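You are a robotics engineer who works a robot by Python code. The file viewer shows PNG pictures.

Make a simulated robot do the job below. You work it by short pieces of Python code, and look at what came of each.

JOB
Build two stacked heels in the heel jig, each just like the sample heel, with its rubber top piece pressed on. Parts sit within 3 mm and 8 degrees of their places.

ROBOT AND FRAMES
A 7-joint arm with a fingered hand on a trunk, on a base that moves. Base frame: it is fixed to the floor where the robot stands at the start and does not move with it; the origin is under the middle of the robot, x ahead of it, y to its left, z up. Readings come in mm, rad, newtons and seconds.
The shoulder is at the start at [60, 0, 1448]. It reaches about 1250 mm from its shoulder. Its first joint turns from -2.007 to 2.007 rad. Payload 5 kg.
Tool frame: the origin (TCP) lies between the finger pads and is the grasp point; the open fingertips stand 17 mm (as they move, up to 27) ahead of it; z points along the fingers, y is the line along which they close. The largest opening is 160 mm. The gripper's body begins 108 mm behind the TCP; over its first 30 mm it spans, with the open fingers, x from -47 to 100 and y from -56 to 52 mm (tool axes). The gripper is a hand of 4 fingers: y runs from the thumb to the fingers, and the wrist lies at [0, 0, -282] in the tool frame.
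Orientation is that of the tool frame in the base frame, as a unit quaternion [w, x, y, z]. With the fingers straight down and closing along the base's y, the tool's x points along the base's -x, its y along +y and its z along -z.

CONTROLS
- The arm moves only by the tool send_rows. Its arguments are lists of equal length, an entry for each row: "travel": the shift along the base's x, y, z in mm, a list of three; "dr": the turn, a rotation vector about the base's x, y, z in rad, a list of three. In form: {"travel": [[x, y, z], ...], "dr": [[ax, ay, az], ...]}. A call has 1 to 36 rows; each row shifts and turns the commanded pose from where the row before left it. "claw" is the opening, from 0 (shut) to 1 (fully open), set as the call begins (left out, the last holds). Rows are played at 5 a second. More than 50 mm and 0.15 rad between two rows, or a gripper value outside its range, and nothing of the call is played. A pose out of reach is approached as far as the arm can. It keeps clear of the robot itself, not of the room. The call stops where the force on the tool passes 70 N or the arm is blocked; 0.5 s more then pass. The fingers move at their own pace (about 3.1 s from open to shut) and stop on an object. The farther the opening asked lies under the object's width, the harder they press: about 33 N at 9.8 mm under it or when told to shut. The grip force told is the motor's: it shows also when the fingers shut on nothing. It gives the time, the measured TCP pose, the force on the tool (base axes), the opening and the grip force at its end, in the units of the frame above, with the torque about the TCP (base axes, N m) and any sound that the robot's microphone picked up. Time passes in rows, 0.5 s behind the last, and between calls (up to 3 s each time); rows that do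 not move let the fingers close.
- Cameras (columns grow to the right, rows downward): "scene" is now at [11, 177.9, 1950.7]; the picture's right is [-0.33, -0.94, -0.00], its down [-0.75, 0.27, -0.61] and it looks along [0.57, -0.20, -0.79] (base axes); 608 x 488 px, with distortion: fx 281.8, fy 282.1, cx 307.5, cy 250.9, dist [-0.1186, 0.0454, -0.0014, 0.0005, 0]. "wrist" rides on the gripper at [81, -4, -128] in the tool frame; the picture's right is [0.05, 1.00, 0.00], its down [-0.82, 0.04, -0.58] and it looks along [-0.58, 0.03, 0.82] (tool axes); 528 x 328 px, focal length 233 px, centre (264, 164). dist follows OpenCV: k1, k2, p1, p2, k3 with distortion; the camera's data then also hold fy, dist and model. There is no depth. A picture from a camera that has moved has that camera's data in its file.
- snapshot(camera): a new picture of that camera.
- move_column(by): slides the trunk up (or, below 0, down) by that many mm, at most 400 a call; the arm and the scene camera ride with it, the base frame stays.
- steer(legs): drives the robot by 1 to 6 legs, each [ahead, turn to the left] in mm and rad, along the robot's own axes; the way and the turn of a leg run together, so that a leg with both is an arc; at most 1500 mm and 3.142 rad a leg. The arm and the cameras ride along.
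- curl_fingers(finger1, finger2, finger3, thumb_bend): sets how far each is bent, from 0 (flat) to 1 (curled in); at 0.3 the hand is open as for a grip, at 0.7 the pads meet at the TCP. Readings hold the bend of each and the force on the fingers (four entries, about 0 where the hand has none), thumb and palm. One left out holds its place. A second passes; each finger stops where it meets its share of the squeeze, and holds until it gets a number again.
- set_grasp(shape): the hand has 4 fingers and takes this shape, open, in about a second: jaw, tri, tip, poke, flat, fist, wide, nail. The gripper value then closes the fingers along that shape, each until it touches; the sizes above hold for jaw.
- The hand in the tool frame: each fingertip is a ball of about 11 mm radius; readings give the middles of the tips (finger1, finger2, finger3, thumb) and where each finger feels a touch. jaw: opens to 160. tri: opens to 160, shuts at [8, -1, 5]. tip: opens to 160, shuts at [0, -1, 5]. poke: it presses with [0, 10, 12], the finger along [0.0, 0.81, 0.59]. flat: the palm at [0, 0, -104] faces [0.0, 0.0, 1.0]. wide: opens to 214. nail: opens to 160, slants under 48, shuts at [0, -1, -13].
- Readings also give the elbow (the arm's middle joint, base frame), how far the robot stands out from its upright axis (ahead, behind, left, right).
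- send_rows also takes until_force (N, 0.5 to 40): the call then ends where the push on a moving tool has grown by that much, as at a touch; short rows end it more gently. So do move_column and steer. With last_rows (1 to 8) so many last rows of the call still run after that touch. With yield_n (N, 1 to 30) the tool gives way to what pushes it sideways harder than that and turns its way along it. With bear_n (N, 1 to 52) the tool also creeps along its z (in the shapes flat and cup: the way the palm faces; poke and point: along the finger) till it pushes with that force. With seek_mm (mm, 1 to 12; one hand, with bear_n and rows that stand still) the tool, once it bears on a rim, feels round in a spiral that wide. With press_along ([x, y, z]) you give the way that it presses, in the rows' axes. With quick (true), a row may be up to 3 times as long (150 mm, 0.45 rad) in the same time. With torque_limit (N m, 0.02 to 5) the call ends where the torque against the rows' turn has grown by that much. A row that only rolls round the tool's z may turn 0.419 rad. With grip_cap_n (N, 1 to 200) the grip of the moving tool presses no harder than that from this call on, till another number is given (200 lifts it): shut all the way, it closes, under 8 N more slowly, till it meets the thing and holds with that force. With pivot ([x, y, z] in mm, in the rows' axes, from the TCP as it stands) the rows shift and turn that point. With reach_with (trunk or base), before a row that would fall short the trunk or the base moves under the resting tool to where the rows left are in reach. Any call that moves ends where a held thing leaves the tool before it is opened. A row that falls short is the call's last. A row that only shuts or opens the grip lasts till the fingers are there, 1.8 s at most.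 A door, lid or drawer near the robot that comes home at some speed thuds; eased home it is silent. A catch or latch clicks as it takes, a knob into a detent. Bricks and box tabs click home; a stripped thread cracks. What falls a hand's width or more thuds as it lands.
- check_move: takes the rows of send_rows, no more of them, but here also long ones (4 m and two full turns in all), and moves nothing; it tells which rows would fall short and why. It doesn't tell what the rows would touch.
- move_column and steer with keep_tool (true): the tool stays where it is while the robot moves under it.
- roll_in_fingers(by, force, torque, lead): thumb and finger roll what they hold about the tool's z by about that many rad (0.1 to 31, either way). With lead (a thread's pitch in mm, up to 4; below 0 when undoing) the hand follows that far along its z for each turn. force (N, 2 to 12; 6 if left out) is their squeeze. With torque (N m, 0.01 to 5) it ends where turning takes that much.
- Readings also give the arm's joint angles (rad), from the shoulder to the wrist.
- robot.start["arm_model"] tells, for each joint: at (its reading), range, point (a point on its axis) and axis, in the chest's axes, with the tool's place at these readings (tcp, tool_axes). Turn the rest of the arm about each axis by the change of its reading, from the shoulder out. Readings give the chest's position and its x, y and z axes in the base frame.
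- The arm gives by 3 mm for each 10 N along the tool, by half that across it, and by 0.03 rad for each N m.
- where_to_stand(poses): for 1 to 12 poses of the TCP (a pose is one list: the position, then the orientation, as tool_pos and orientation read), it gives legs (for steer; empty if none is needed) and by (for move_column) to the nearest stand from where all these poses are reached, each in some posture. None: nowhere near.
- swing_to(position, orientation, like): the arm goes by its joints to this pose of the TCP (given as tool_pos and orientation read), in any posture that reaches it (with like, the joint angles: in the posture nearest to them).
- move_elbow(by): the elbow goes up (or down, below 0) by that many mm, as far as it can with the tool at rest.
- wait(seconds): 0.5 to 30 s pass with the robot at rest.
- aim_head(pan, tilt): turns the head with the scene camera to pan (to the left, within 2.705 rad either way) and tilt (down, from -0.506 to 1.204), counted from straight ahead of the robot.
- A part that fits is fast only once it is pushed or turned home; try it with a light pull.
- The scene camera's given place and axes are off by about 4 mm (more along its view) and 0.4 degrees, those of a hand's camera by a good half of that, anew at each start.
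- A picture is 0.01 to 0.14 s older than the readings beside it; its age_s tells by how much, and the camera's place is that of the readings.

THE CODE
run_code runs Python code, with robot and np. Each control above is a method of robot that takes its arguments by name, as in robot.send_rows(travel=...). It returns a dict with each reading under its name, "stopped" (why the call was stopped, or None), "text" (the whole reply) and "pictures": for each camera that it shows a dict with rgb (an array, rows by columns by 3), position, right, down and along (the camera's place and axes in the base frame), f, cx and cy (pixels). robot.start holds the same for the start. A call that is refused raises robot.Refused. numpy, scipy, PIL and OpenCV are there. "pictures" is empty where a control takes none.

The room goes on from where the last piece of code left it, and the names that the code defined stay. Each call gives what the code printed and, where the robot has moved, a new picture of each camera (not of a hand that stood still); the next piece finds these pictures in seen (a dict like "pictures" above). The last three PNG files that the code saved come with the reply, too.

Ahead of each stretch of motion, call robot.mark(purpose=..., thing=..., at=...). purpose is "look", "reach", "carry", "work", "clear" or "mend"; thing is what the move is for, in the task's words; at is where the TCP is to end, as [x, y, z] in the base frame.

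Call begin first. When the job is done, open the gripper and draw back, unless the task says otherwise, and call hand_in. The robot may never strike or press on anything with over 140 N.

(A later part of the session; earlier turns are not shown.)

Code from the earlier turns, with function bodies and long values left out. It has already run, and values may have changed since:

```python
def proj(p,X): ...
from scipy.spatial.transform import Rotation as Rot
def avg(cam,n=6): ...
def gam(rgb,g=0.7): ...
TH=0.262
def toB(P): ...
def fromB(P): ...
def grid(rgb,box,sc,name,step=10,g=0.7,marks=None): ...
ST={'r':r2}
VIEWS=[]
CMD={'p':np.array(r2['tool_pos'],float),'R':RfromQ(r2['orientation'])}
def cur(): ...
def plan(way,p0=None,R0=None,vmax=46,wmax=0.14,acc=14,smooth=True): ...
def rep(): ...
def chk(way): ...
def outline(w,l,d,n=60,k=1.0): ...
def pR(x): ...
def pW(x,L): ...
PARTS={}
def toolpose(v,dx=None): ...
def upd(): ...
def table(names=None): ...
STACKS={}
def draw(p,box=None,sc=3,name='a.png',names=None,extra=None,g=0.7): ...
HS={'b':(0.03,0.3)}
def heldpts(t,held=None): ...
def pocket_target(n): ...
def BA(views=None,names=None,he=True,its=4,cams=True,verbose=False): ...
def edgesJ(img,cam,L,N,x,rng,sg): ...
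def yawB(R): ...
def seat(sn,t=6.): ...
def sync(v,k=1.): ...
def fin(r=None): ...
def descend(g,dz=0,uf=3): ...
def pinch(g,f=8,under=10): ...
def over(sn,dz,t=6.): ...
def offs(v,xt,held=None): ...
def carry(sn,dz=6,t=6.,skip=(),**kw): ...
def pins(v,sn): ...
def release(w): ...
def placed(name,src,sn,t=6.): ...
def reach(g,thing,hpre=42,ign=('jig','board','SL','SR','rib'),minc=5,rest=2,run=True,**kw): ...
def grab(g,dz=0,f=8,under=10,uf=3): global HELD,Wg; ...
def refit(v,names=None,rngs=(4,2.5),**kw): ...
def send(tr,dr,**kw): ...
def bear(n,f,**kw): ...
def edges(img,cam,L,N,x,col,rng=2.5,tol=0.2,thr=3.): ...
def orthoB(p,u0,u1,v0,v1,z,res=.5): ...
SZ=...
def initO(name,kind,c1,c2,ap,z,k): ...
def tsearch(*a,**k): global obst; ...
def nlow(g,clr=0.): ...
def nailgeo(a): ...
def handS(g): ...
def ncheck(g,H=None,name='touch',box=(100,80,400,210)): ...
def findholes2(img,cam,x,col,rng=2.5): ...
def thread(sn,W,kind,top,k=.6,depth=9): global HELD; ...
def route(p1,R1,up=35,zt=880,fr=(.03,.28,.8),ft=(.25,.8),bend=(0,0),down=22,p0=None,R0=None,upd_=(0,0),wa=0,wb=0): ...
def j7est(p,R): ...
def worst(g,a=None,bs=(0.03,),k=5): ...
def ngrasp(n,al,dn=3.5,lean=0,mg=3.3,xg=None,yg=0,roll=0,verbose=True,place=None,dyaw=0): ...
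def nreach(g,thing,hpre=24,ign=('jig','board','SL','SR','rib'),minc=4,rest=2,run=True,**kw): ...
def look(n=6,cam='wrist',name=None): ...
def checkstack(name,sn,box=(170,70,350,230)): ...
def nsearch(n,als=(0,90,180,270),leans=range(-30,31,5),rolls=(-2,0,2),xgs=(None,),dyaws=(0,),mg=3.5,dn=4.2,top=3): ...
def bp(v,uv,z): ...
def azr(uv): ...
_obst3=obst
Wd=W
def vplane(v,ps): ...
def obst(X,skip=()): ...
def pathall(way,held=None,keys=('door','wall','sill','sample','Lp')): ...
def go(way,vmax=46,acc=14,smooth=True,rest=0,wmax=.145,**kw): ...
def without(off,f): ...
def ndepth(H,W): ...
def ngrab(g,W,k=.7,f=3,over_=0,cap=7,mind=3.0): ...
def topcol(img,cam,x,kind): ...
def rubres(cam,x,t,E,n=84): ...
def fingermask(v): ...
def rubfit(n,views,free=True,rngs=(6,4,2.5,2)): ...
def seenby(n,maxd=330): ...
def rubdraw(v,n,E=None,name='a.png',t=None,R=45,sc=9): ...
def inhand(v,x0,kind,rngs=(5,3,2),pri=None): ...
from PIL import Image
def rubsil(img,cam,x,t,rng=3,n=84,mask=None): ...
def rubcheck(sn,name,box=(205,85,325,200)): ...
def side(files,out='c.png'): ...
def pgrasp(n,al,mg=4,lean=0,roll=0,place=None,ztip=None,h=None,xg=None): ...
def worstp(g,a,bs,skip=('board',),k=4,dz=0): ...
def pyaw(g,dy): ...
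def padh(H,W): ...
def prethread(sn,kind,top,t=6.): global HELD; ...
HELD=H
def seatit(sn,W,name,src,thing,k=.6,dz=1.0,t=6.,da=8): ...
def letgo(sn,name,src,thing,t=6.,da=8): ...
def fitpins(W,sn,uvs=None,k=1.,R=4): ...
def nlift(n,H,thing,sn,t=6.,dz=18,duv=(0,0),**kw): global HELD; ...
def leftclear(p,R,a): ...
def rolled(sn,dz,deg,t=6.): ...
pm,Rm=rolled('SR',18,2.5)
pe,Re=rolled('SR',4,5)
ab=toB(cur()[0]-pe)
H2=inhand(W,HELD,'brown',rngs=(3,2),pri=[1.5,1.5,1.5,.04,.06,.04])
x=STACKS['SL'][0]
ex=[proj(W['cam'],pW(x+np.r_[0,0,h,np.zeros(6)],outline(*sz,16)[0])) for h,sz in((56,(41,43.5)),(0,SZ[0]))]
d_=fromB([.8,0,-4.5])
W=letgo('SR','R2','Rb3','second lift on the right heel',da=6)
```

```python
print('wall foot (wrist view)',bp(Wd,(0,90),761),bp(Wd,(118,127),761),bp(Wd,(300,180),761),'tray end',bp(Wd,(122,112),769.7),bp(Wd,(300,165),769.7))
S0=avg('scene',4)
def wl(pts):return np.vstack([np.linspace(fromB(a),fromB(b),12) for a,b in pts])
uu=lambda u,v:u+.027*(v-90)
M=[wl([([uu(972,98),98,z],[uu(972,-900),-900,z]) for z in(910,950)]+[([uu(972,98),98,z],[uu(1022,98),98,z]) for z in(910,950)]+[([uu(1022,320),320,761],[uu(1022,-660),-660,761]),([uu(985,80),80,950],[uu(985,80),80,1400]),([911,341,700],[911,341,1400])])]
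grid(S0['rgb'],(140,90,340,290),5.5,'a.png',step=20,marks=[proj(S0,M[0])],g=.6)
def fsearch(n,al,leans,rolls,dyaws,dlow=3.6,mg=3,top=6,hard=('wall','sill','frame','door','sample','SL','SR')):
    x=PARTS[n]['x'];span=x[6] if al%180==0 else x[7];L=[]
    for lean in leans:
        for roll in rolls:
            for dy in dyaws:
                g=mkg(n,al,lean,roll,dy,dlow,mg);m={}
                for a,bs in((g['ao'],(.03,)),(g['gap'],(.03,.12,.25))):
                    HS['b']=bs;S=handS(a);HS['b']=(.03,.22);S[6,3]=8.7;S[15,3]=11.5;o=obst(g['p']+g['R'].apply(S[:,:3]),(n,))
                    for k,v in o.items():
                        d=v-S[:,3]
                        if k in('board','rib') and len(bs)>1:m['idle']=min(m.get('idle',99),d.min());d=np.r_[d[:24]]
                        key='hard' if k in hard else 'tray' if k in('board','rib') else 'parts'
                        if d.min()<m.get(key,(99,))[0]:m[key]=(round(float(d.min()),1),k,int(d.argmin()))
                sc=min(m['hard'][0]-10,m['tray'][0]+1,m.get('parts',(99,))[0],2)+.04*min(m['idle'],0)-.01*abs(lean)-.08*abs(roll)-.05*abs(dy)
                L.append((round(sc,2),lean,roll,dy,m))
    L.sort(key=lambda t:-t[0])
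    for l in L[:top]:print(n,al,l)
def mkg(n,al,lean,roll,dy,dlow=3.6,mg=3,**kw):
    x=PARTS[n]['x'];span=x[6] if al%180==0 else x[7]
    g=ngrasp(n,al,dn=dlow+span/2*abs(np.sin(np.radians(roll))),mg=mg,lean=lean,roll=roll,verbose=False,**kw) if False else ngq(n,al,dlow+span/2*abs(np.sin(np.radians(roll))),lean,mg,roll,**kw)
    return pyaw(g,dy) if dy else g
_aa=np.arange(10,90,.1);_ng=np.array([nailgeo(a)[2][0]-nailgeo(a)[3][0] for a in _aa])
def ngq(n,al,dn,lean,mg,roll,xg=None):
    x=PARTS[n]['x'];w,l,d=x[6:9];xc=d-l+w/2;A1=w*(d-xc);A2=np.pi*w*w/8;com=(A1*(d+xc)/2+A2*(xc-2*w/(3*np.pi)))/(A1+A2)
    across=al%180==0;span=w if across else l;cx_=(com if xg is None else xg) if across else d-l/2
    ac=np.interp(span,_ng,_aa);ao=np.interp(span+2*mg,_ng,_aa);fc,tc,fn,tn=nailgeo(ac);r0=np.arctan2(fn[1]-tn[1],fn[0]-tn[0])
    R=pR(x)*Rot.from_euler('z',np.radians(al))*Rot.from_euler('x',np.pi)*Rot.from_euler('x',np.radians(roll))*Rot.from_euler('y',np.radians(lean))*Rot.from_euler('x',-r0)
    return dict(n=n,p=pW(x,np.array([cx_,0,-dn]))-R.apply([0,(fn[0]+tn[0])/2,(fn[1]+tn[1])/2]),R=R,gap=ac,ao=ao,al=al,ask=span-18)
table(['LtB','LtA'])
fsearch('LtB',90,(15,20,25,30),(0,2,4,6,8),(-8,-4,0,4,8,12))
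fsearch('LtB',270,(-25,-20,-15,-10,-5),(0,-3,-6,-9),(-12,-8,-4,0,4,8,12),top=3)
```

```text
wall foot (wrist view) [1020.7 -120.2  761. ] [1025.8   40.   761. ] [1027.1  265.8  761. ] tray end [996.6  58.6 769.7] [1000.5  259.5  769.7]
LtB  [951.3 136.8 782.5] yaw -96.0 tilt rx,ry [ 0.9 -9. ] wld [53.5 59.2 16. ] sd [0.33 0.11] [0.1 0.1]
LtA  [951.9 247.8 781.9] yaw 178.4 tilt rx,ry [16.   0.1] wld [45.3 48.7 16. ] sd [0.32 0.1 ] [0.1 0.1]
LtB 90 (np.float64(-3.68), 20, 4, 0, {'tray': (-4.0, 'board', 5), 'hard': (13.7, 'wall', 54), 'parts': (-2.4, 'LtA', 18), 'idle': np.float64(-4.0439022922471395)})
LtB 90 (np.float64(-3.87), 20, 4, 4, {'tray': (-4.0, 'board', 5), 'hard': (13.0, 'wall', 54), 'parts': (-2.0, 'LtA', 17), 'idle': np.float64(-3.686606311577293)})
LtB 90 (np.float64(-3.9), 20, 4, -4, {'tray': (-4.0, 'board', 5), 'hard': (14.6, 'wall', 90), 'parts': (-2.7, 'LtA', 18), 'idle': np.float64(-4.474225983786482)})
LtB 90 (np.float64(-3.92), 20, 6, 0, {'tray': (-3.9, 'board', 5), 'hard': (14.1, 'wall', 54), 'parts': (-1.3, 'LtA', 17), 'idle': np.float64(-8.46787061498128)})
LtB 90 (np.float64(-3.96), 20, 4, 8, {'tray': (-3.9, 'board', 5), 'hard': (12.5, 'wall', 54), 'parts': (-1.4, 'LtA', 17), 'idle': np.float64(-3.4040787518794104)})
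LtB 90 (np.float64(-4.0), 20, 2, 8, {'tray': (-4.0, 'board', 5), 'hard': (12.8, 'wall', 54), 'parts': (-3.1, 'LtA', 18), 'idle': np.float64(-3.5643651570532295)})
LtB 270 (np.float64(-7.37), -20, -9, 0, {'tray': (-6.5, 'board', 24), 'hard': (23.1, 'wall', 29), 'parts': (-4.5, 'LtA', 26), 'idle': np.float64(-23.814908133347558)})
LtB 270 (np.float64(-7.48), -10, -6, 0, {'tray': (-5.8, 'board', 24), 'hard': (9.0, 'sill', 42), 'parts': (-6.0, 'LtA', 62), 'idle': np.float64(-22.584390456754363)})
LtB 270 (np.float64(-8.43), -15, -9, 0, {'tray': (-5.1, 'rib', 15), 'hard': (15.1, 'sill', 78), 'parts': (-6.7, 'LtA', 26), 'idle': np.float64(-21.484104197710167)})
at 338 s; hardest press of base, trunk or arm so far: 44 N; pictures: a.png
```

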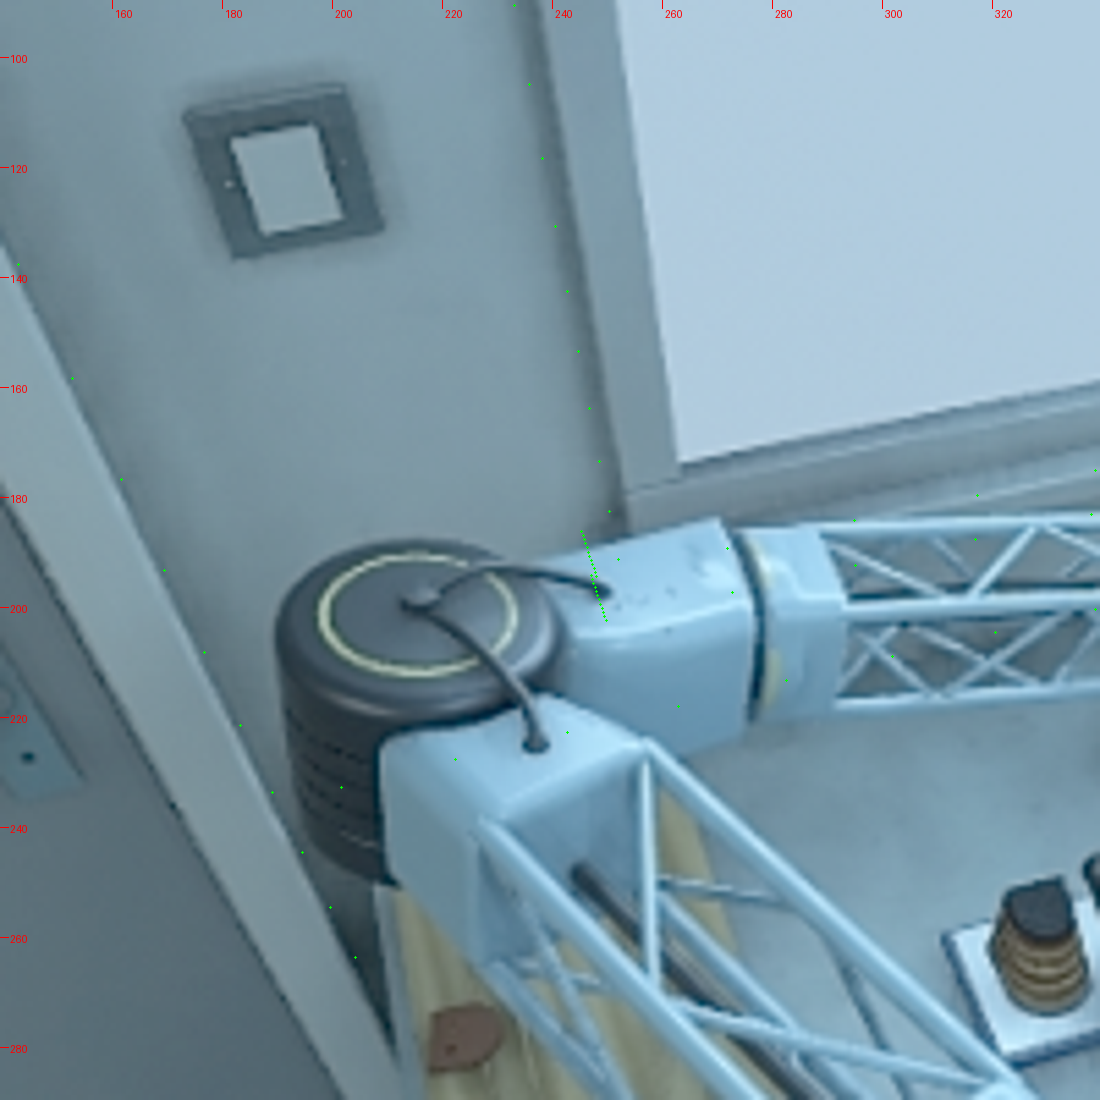

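```python
def pathrep(way,a0,a1,keys=None,bs=(.03,),skip=(),held=None):
    tr,dr,PP,RR=plan(way,vmax=8,wmax=.03,acc=8);res={};HS['b']=bs;Ss=[handS(a) for a in {a0,a1}];HS['b']=(.03,.22)
    for i in range(len(PP)):
        for S in Ss:
            X=PP[i]+RR[i].apply(S[:,:3]);rad=S[:,3]
            if held is not None:X=np.vstack([X,PP[i]+RR[i].apply(held)]);rad=np.r_[rad,np.zeros(len(held))]
            for k,v in obst(X,skip).items():
                d=v-rad;res[k]=min(res.get(k,(1e9,)),(round(float(d.min()),1),round(i/(len(PP)-1),2),int(d.argmin())))
    print(sorted([kv for kv in res.items() if kv[1][0]<45],key=lambda kv:kv[1][0]));return res
g=mkg('LtB',90,19,3,4,dlow=3.2,mg=3);print(toB(g['p']).round(1),g['ao'],g['gap'],j7est(g['p'],g['R']));worst(g,k=8)
HS['b']=(.03,);S=handS(g['ao']);HS['b']=(.03,.22);X=g['p']+g['R'].apply(S[:,:3]);o=obst(X)
for k in('wall','sill','frame','door'):d=o[k]-S[:,3];print(k,[(round(float(d[i]),1),S[i].round(0).tolist()) for i in np.argsort(d)[:3]])
pre=g['p']+fromB([-8,0,26]);w0=route(fromB([905,145,850]),g['R'],up=58,zt=885,fr=(.02,.3,.85),ft=(.3,.8),down=0,upd_=(0,-3))
way=w0+[(pre,g['R'])];pathrep(way,52,g['ao']);chk(way+[(g['p'],g['R'])]);print(len(plan(way,vmax=40,acc=9)[0]))
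```

```text
[953.1 149.3 775. ] 53.15880544907638 49.63471632241731 (1.863162690547079, -0.29422902281735497)
    (-3.6, 'board', 5, [-6.0, -34.0, 2.0, 1.0], [949.0, 183.0, 767.0])
    (-2.8, 'rib', 17, [0.0, -60.0, -24.0, 17.0], [948.0, 212.0, 791.0])
    (-2.4, 'LtA', 17, [0.0, -60.0, -24.0, 17.0], [948.0, 212.0, 791.0])
    (-2.4, 'LtA', 18, [0.0, -65.0, -36.0, 18.0], [944.0, 218.0, 801.0])
    (-1.6, 'board', 1, [0.0, -33.0, 2.0, 1.0], [955.0, 182.0, 769.0])
    (-1.6, 'board', 15, [0.0, -39.0, -11.0, 12.0], [951.0, 189.0, 781.0])
    (-0.7, 'rib', 16, [0.0, -49.0, -17.0, 14.0], [949.0, 200.0, 786.0])
    (1.5, 'rib', 6, [0.0, 37.0, -7.0, 10.0], [949.0, 113.0, 786.0])
wall [(10.3, [81.0, -4.0, -135.0, 28.0]), (37.1, [30.0, 124.0, -13.0, 10.0]), (39.5, [55.0, -4.0, -140.0, 25.0])]
sill [(22.8, [30.0, 45.0, -104.0, 17.0]), (24.4, [30.0, 56.0, -91.0, 16.0]), (26.8, [25.0, 32.0, -125.0, 25.0])]
frame [(56.6, [25.0, 32.0, -125.0, 25.0]), (58.6, [30.0, 45.0, -104.0, 17.0]), (59.6, [25.0, 32.0, -160.0, 25.0])]
door [(89.1, [0.0, -75.0, -60.0, 21.0]), (97.7, [0.0, -64.0, -76.0, 21.0]), (97.8, [0.0, -70.0, -48.0, 19.0])]
roll 1.15 (j5+j7 now 1.60) -> 1.88 turn 2 res [ -5. -21.  -2.]
[('SR', (2.1, 0.0, 0)), ('SL', (5.2, 0.0, 19)), ('LtA', (15.2, 1.0, 17)), ('LtB', (15.9, 1.0, 3)), ('sill', (16.0, 1.0, 32)), ('jig', (17.2, 0.0, 0)), ('wall', (18.3, 1.0, 54)), ('rib', (22.2, 1.0, 16)), ('board', (22.4, 1.0, 5))]
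every row is in reach
fingertips at the last pose, as now bent (base frame): [[932.0, 291.0, 802.0], [887.0, 356.0, 787.0], [877.0, 276.0, 781.0], [869.0, 429.0, 780.0]]
19
at 338 s; hardest press of base, trunk or arm so far: 44 N; pictures: scene, wrist
```

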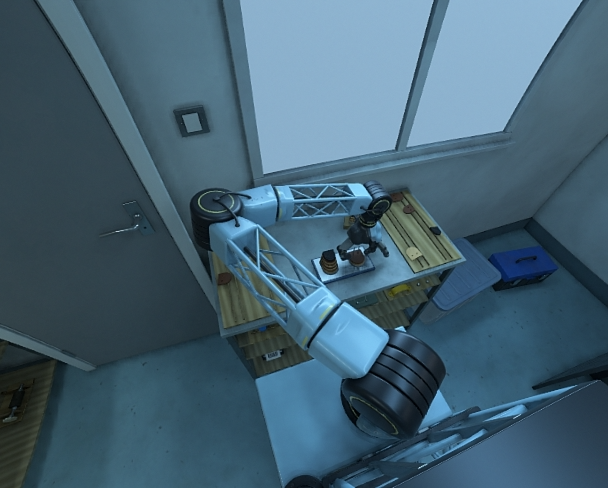

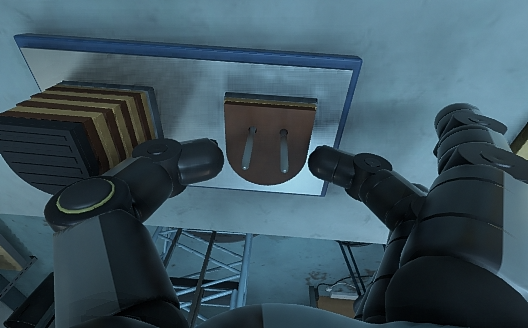

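```python
import inspect
names=['go','send','bear','rep','fin','cur','look','upd','refit','table','draw','sync','toolpose','inhand','rel','placepose','over','seat','offs','pins','fitpins','route','chk','pathclear','pathall','pathrep','worst','nsearch','fsearch','mkg','ngrasp','pyaw','nlow','nreach','ncheck','padh','ndepth','ngrab','nlift','carry','prethread','thread','seatit','letgo','rubfit','rubcheck','rubdraw','without','grid','side','leftclear','rolled','j7est','obst']
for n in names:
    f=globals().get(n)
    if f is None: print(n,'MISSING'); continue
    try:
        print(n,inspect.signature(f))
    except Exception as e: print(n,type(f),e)
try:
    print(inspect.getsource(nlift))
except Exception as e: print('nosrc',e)
print({k:(np.round(v,2) if isinstance(v,(np.ndarray,float)) else v) for k,v in g.items()})
print(len(way),[np.round(toB(w[0]),1) for w in way])
```

```text
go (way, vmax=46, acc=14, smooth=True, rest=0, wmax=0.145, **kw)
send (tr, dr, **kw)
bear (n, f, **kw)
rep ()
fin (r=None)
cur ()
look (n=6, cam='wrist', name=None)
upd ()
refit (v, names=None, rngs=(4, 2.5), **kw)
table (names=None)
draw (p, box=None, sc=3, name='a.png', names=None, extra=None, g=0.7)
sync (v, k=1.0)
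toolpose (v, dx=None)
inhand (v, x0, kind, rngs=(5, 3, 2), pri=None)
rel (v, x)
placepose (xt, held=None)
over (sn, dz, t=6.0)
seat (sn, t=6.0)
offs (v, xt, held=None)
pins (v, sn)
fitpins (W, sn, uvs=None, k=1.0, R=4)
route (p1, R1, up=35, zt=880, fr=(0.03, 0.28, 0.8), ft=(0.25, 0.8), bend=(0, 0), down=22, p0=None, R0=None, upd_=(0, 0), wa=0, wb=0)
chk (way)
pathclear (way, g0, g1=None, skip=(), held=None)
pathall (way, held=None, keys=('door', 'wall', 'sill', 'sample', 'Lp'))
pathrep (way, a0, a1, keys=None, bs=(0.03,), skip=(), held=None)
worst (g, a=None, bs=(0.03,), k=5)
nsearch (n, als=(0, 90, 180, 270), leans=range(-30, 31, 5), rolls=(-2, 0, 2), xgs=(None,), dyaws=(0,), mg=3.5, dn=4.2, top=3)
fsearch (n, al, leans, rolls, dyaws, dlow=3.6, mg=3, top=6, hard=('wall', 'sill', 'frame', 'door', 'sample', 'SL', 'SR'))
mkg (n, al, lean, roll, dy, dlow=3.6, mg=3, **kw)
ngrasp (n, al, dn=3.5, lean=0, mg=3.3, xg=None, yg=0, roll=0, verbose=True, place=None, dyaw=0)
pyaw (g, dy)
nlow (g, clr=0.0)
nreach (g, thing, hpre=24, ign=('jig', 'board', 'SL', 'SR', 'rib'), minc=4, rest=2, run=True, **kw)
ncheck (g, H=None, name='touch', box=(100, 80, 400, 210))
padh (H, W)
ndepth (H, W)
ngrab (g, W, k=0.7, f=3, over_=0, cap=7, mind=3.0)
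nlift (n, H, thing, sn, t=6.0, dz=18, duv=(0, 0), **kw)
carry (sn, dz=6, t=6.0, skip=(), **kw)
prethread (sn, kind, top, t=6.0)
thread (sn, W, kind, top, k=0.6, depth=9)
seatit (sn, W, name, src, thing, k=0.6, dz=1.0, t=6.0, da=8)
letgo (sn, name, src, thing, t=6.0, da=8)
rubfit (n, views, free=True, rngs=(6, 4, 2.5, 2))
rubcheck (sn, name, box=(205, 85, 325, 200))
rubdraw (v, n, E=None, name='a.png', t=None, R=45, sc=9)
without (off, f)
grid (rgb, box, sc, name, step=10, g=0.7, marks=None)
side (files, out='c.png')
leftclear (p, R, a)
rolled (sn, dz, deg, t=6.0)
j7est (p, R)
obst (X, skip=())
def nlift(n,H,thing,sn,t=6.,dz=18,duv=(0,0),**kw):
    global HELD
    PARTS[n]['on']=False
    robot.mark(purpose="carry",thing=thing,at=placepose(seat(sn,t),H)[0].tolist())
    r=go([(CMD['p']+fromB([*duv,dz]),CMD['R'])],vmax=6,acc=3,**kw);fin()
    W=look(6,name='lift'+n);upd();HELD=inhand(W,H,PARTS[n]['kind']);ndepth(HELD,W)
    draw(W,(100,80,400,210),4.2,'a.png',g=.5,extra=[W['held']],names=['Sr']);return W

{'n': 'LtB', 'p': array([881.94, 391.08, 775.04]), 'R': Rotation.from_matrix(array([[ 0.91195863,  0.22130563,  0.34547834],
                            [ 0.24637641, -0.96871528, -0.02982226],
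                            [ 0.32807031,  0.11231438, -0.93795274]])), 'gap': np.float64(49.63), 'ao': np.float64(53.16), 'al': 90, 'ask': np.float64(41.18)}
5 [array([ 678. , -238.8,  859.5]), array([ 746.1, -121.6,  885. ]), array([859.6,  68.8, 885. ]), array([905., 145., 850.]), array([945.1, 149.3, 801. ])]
at 338 s; hardest press of base, trunk or arm so far: 44 N; pictures: none, as the robot has not moved
```

```python
rep();fin();print(toB(CMD['p']))
table(['LtB','LtA','Lb2','Rb6','Rb5','Rt1','Rr'])
pathrep(way,51.5,g['ao'])
print(pathall(way))
chk(way+[(g['p'],g['R'])])
worst(g)
print([ (np.round(toB(w[0]),0).tolist(),np.round(j7est(*w)[0],2)) for w in way])
S=look(4,cam='scene',name='s_now');Image.fromarray(gam(S['rgb'],.7)).resize((1216,976),Image.BICUBIC).save('a.png')
```

```text
B [ 676.  -235.5  801.2] err [-2.1  0.3 -0.3] [0.005 0.    0.001] F [0.7, -0.3, 0.1] gap 51.5 grip 0.1 j [-0.545, 1.485, -1.379, 2.14, 1.599, 1.415, 0.002] 
 tips [[30.4, 111.1, -4.7], [0.5, 36.1, -7.4], [-30.3, 110.5, -3.8], [0.2, -39.4, -10.3]] ff [0.0, 0.0, 0.0, 0.0, 0.0, 0.0] bend [0.14, 0.6, 0.14, 0.47] touch None t 337.9
[ 678.02469908 -235.84171343  801.49700097]
LtB  [951.3 136.8 782.5] yaw -96.0 tilt rx,ry [ 0.9 -9. ] wld [53.5 59.2 16. ] sd [0.33 0.11] [0.1 0.1]
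LtA  [951.9 247.8 781.9] yaw 178.4 tilt rx,ry [16.   0.1] wld [45.3 48.7 16. ] sd [0.32 0.1 ] [0.1 0.1]
Lb2  [763.6 265.7 779.3] yaw 77.2 tilt rx,ry [-2.3 11. ] wld [47.3 51.3 16. ] sd [0.26 0.07] [0.1 0.1]
Rb6  [ 939.3 -565.6  779.1] yaw 81.2 tilt rx,ry [-1.5  9.8] wld [51.4 56.4 16. ] sd [0.26 0.13] [0.2 0.2]
Rb5  [ 847.  -587.4  784. ] yaw -86.5 tilt rx,ry [ -1.2 -15.7] wld [43.1 46.2 16.1] sd [0.21 0.06] [0.1 0.1]
Rt1  [ 618.2 -464.   782. ] yaw -176.8 tilt rx,ry [14.1 -1.3] wld [49.5 53.9 16. ] sd [0.19 0.07] [0.1 0.1]
Rr   [ 700.  -627.1  781.4] yaw -2.1 tilt rx,ry [11.4  0.7] wld [41.  43.5 16. ] sd [0.27 0.17] [0.2 0.2]
[('SR', (2.1, 0.0, 0)), ('SL', (5.2, 0.0, 19)), ('LtA', (15.2, 1.0, 17)), ('LtB', (15.9, 1.0, 3)), ('sill', (16.0, 1.0, 32)), ('jig', (17.2, 0.0, 0)), ('wall', (18.3, 1.0, 54)), ('rib', (22.2, 1.0, 16)), ('board', (22.4, 1.0, 5))]
{'door': (87.6, 0.94), 'wall': (18.3, 0.98), 'sill': (16.0, 0.98), 'sample': (81.9, 0.0)}
None
every row is in reach
fingertips at the last pose, as now bent (base frame): [[932.0, 291.0, 802.0], [887.0, 356.0, 787.0], [877.0, 276.0, 781.0], [869.0, 429.0, 780.0]]
    (-3.6, 'board', 5, [-6.0, -34.0, 2.0, 1.0], [949.0, 183.0, 767.0])
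    (-2.8, 'rib', 17, [0.0, -60.0, -24.0, 17.0], [948.0, 212.0, 791.0])
    (-2.4, 'LtA', 17, [0.0, -60.0, -24.0, 17.0], [948.0, 212.0, 791.0])
    (-2.4, 'LtA', 18, [0.0, -65.0, -36.0, 18.0], [944.0, 218.0, 801.0])
    (-1.6, 'board', 1, [0.0, -33.0, 2.0, 1.0], [955.0, 182.0, 769.0])
[([678.0, -239.0, 859.0], np.float64(1.15)), ([746.0, -122.0, 885.0], np.float64(1.4)), ([860.0, 69.0, 885.0], np.float64(1.77)), ([905.0, 145.0, 850.0], np.float64(1.88)), ([945.0, 149.0, 801.0], np.float64(1.87))]
at 338 s; hardest press of base, trunk or arm so far: 44 N; pictures: scene, wrist, a.png
```

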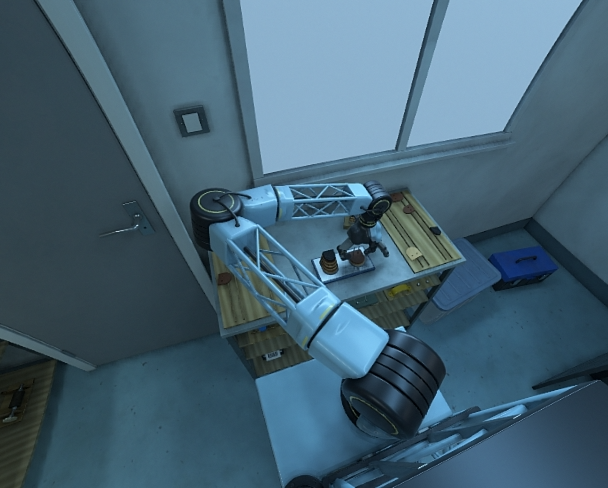

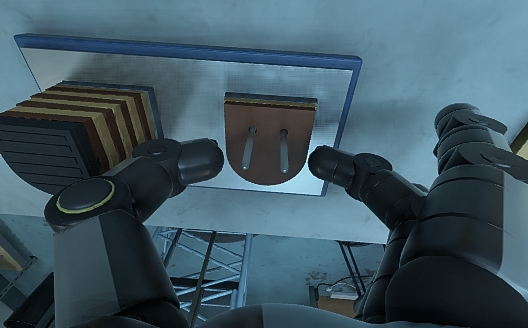

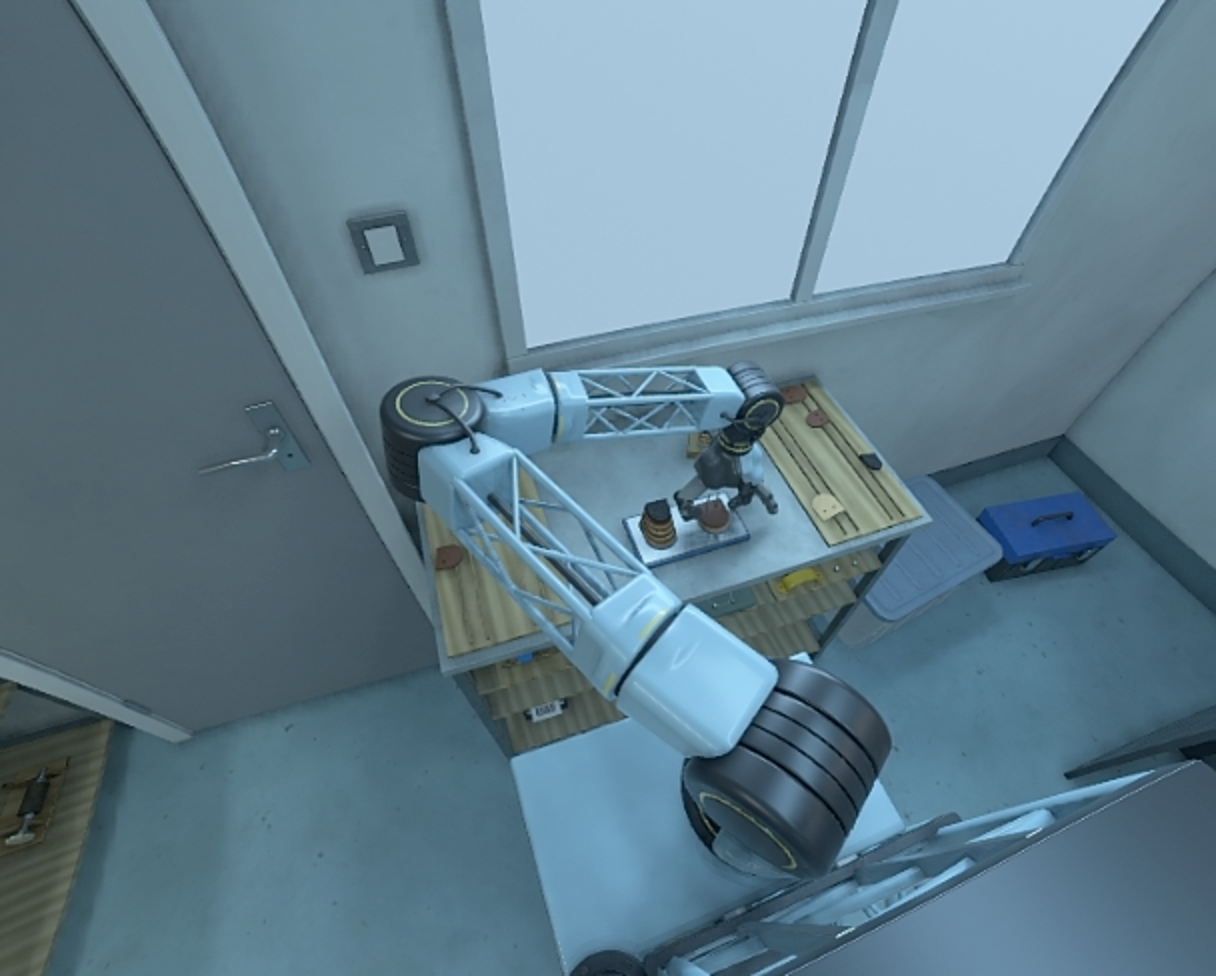

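```python
w_=g['p']+g['R'].apply([0,0,-282]);print('wrist B',toB(w_))
robot.mark(purpose="reach",thing="tan lift, third layer of the right heel",at=g['p'].tolist())
r=go(way,vmax=40,acc=9,claw=g['ao']/160,rest=2);fin();print(r.get('elbow'),toB(np.array(r['elbow'])) if 'elbow' in r else '')
W=look(8,name='preLtB');old=PARTS['LtB']['x'].copy();refit(W,rngs=(4,2.5));table(['LtB','LtA']);print('moved',(PARTS['LtB']['x']-old)[:3].round(1));sync(W,0);draw(W,None,2.4,'a.png',g=.6)
```

```text
wrist B [ 861.21696563  182.65339902 1039.54243849]
B [944.  150.7 800.6] err [-1.2  1.5 -0.4] [0.006 0.002 0.006] F [0.5, -0.4, 1.0] gap 53.5 grip 0.1 j [-1.122, 1.606, -1.456, 1.728, 1.73, 1.124, 0.941] 
 tips [[29.9, 122.3, -11.7], [0.5, 36.1, -7.4], [-30.3, 125.5, -15.3], [0.2, -39.4, -10.3]] ff [0.0, 0.1, 0.0, 0.0, 0.0, 0.0] bend [0.03, 0.6, 0.01, 0.42] touch None t 342.4
[332.7, 513.4, 1118.4] [ 454.32342134  409.70608833 1118.4       ]
{'LtA': (71, 2, 0.5), 'LtB': (84, 2, 0.31)} HE [ 1.5608 -1.4649 -1.6516  0.0004  0.0019  0.0013 -0.0576]
LtB  [951.4 136.9 782.5] yaw -95.9 tilt rx,ry [ 0.9 -9. ] wld [53.6 59.1 16. ] sd [0.32 0.09] [0.1 0.1]
LtA  [951.9 247.9 781.8] yaw 178.4 tilt rx,ry [16.   0.1] wld [45.3 48.7 16. ] sd [0.31 0.1 ] [0.1 0.1]
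moved [ 0.1  0.1 -0.1]
true-cmd [-1.02  0.04  0.25] [0.0038 0.0003 0.0011]
at 342 s; hardest press of base, trunk or arm so far: 44 N; pictures: scene, wrist, a.png
```

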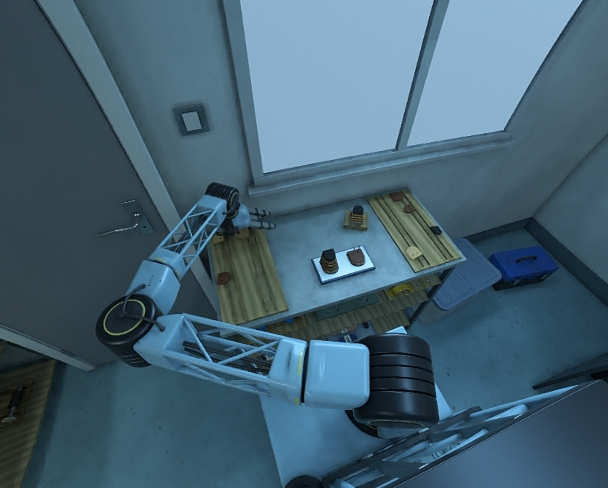

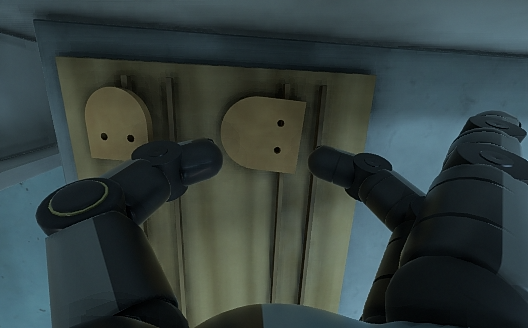

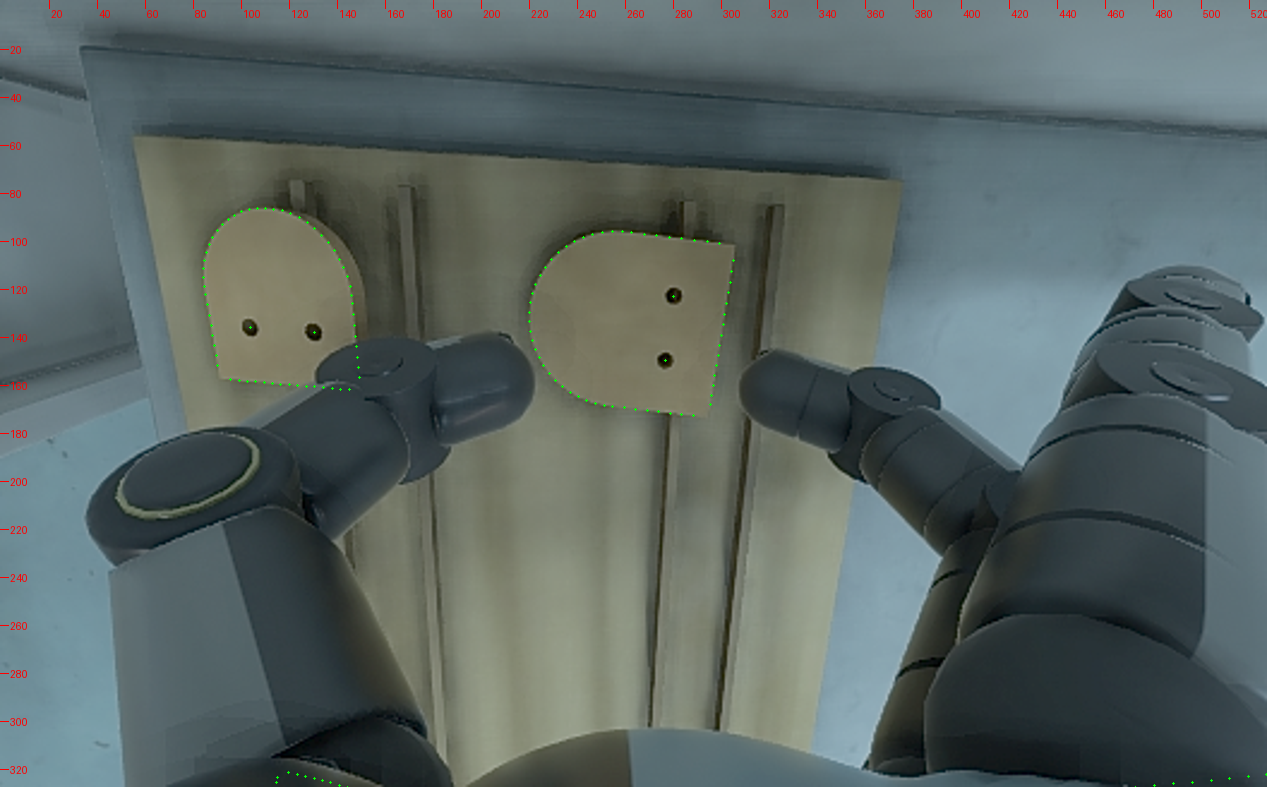

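```python
g=mkg('LtB',90,19,3,4,dlow=3.2,mg=3)
sync(W,.65)
r=go([(g['p']+fromB([-1,0,10]),g['R']),(g['p']-[0,0,.5],g['R'])],vmax=4.5,acc=3,until_force=2);fin()
W,H=ncheck(g)
```

```text
true-cmd [-1.02  0.04  0.25] [0.0038 0.0003 0.0011]
STOPPED stopped in row 8: the force on the tool changed by as much as was asked; the commanded pose now lies on the row's line, as far along as the tool got
B [952.2 151.  779.6] err [-0.7  1.6 -0.1] [ 0.004  0.002 -0.   ] F [-0.4, -0.2, 0.0] gap 53.2 grip 0.0 j [-1.107, 1.621, -1.433, 1.695, 1.74, 1.103, 0.953] 
 tips [[29.9, 122.3, -11.7], [0.5, 36.1, -7.4], [-30.3, 125.5, -15.3], [0.2, -39.4, -10.3]] ff [0.0, 0.2, 0.0, 0.1, 0.0, 0.0] bend [0.03, 0.6, 0.01, 0.42] touch None t 344.6
inhand p [-0.11 13.38 -1.37] yaw,rx,ry [-93.4 -19.4  -3.7] chg [-0.1 -1.2  0.4] [-0.6  0.3  0. ] n 63 2 rms 0.34 sd [0.2  0.09 0.39] [0.4 0.9 0.7] holes [[287.4, 139.73, 2.5], [283.1, 169.12, 2.49]]
finger nail depth 5.0 edge gap 2.1 at [18.1  2.9] pad centre h 4.9
thumb nail depth 2.0 edge gap 4.4 at [-47.4  -1.6] pad centre h 10.8
at 345 s; hardest press of base, trunk or arm so far: 44 N; pictures: scene, wrist, a.png
```

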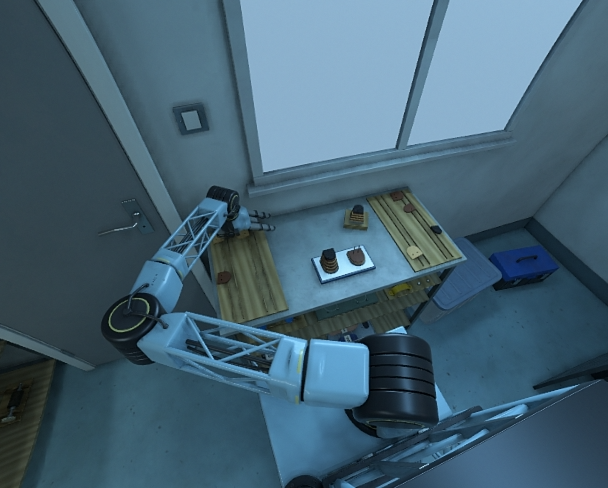

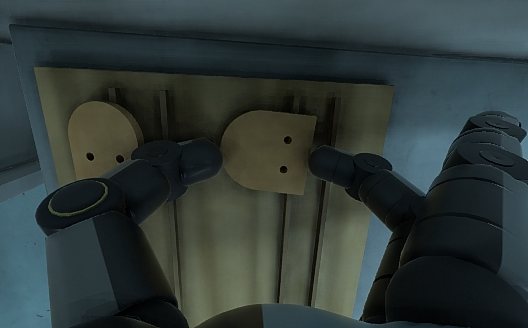

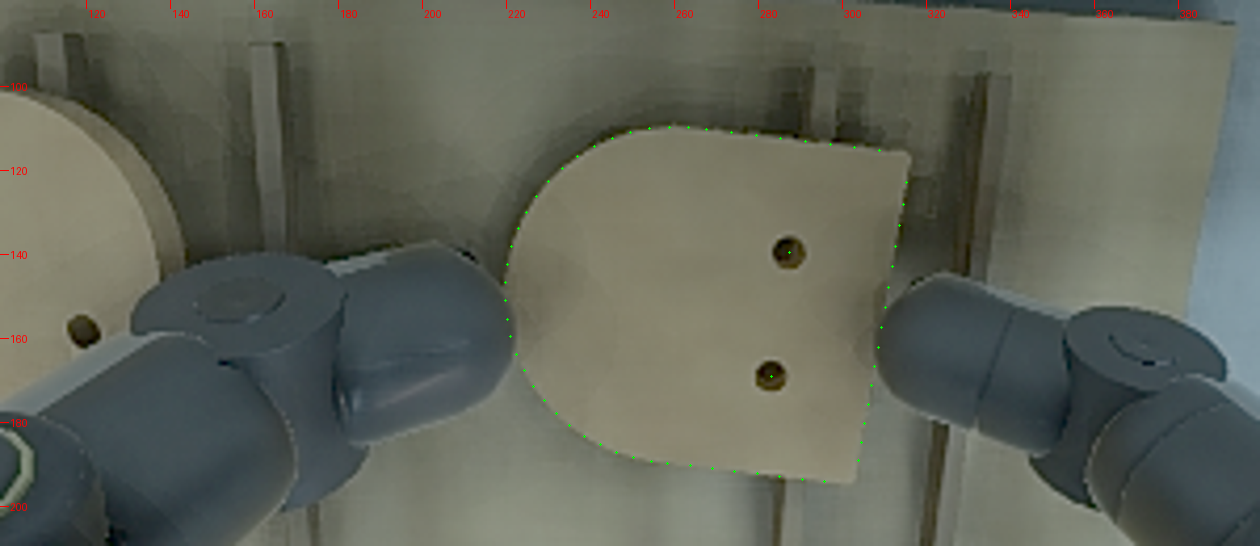

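```python
r=bear(7,2.5,claw=g['ask']/160,grip_cap_n=7)
W,H=ncheck(g,H,name='grip')
```

```text
B [953.4 150.9 779.7] err [0.5 1.5 0. ] [0.003 0.002 0.002] F [0.5, -0.3, 3.6] gap 39.9 grip 0.1 j [-1.105, 1.62, -1.433, 1.695, 1.74, 1.101, 0.951] 
 tips [[30.2, 117.9, -9.2], [-0.2, 31.6, -12.2], [-30.3, 120.7, -10.6], [-0.7, -33.0, -14.4]] ff [0.1, 0.0, 0.0, 0.1, 3.2, 0.1] bend [0.07, 0.64, 0.04, 0.5] touch [None, None, None, [-8.4, -23.4, -1.5]] t 347.1
 stopped stopped in row 7: the held thing left the tool; the commanded pose is now the measured one
inhand p [ 2.5   4.29 -2.77] yaw,rx,ry [-89.5 -15.9  -2.4] chg [ 2.6 -9.1 -1.4] [3.7 0.  3.8] n 51 2 rms 1.18 sd [0.28 0.15 0.56] [0.5 0.9 1. ] holes [[271.77, 136.42, 2.5], [269.55, 166.1, 2.53]]
finger nail depth 1.6 edge gap 5.0 at [20.9 -2.4] pad centre h 7.1
thumb nail depth -1.1 edge gap -3.0 at [-28.9  -2.5] pad centre h 12.0
at 347 s; hardest press of base, trunk or arm so far: 44 N; pictures: scene, wrist, a.png
```

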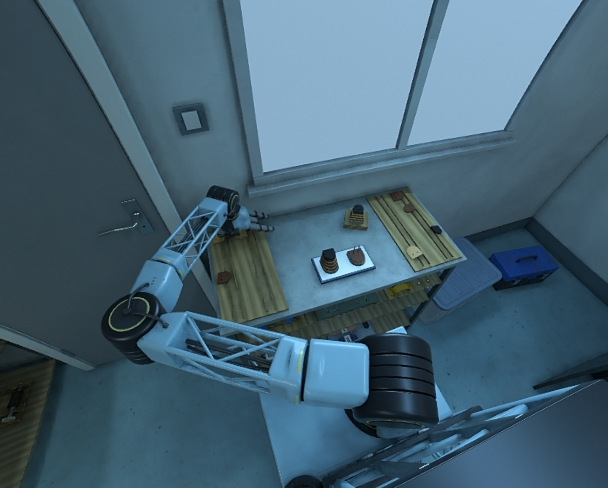

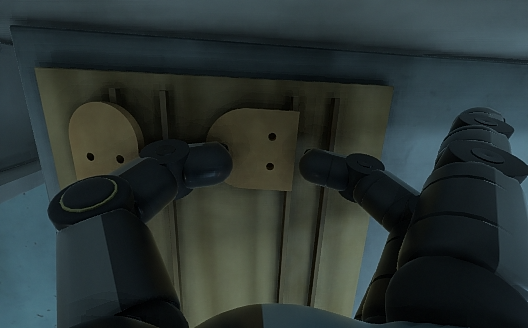

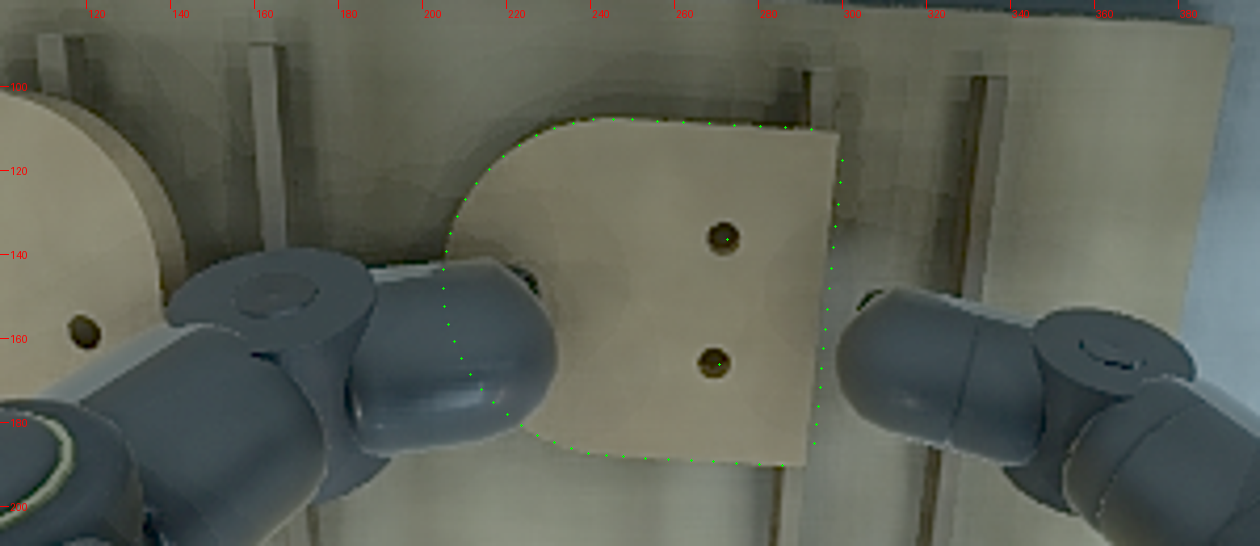

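```python
for a in range(38,58,2):print(a,[np.round(q,1).tolist() for q in nailgeo(a)])
p,R=toolpose(W);pw=p+R.apply(H[0]);Rw=R*H[1];print(toB(pw),np.degrees((Rot.from_euler('z',-TH)*Rw).as_euler('ZYX')))
```

```text
38 [[29.4, -11.9], [-31.4, -13.5], [23.0, -2.5], [-23.0, -2.4]]
40 [[30.4, -11.9], [-32.5, -13.5], [24.1, -2.4], [-24.1, -2.4]]
42 [[31.5, -11.8], [-33.5, -13.5], [25.2, -2.3], [-25.1, -2.4]]
44 [[32.5, -11.7], [-34.5, -13.5], [26.3, -2.3], [-26.2, -2.3]]
46 [[33.6, -11.7], [-35.6, -13.5], [27.3, -2.2], [-27.2, -2.3]]
48 [[34.6, -11.6], [-36.6, -13.5], [28.4, -2.1], [-28.3, -2.3]]
50 [[35.5, -10.1], [-37.4, -12.6], [29.9, -0.2], [-29.8, -0.6]]
52 [[36.5, -8.5], [-38.2, -11.6], [31.4, 1.8], [-31.5, 1.1]]
54 [[37.5, -6.8], [-39.2, -9.9], [33.1, 3.8], [-33.6, 3.3]]
56 [[38.5, -5.2], [-40.3, -8.2], [34.8, 5.6], [-36.0, 5.4]]
[954.63867519 147.40587622 784.05654272] [-91.97962618  -8.72011853   3.37491393]
at 347 s; hardest press of base, trunk or arm so far: 44 N; pictures: none, as the robot has not moved
```

```python
x=PARTS['LtB']['x'].copy();xo=x.copy()
# forget old observations of this part: it has moved
for v in VIEWS:
    if 'obs' in v and 'LtB' in v['obs']:v['obs'].pop('LtB')
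x[:3]=pw-[0,0,1.5];x[3]=np.radians(-92)+TH;x[4]=0;x[5]=np.radians(-8);PARTS['LtB']['x']=x
W=look(10,name='LtB2');refit(W,names=['LtA','LtB'],rngs=(4,2.5,2));table(['LtB','LtA']);sync(W,0)
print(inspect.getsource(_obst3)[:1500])
draw(W,(180,80,360,220),7,'a.png',g=.55)
```

```text
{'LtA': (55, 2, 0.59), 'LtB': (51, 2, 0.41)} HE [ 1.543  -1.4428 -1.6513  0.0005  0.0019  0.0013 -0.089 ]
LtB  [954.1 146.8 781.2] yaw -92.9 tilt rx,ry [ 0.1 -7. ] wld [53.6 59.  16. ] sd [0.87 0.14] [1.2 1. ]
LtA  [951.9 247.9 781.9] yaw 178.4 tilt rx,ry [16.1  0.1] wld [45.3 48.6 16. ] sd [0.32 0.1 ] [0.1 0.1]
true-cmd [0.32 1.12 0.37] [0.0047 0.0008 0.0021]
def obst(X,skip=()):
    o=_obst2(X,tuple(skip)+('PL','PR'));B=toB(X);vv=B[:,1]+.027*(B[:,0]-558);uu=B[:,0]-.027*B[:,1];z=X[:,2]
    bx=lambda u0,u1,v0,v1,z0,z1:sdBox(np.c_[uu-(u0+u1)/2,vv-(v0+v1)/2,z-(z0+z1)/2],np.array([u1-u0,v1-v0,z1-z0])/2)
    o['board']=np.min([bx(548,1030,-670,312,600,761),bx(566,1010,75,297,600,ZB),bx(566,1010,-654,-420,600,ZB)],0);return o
at 347 s; hardest press of base, trunk or arm so far: 44 N; pictures: a.png
```

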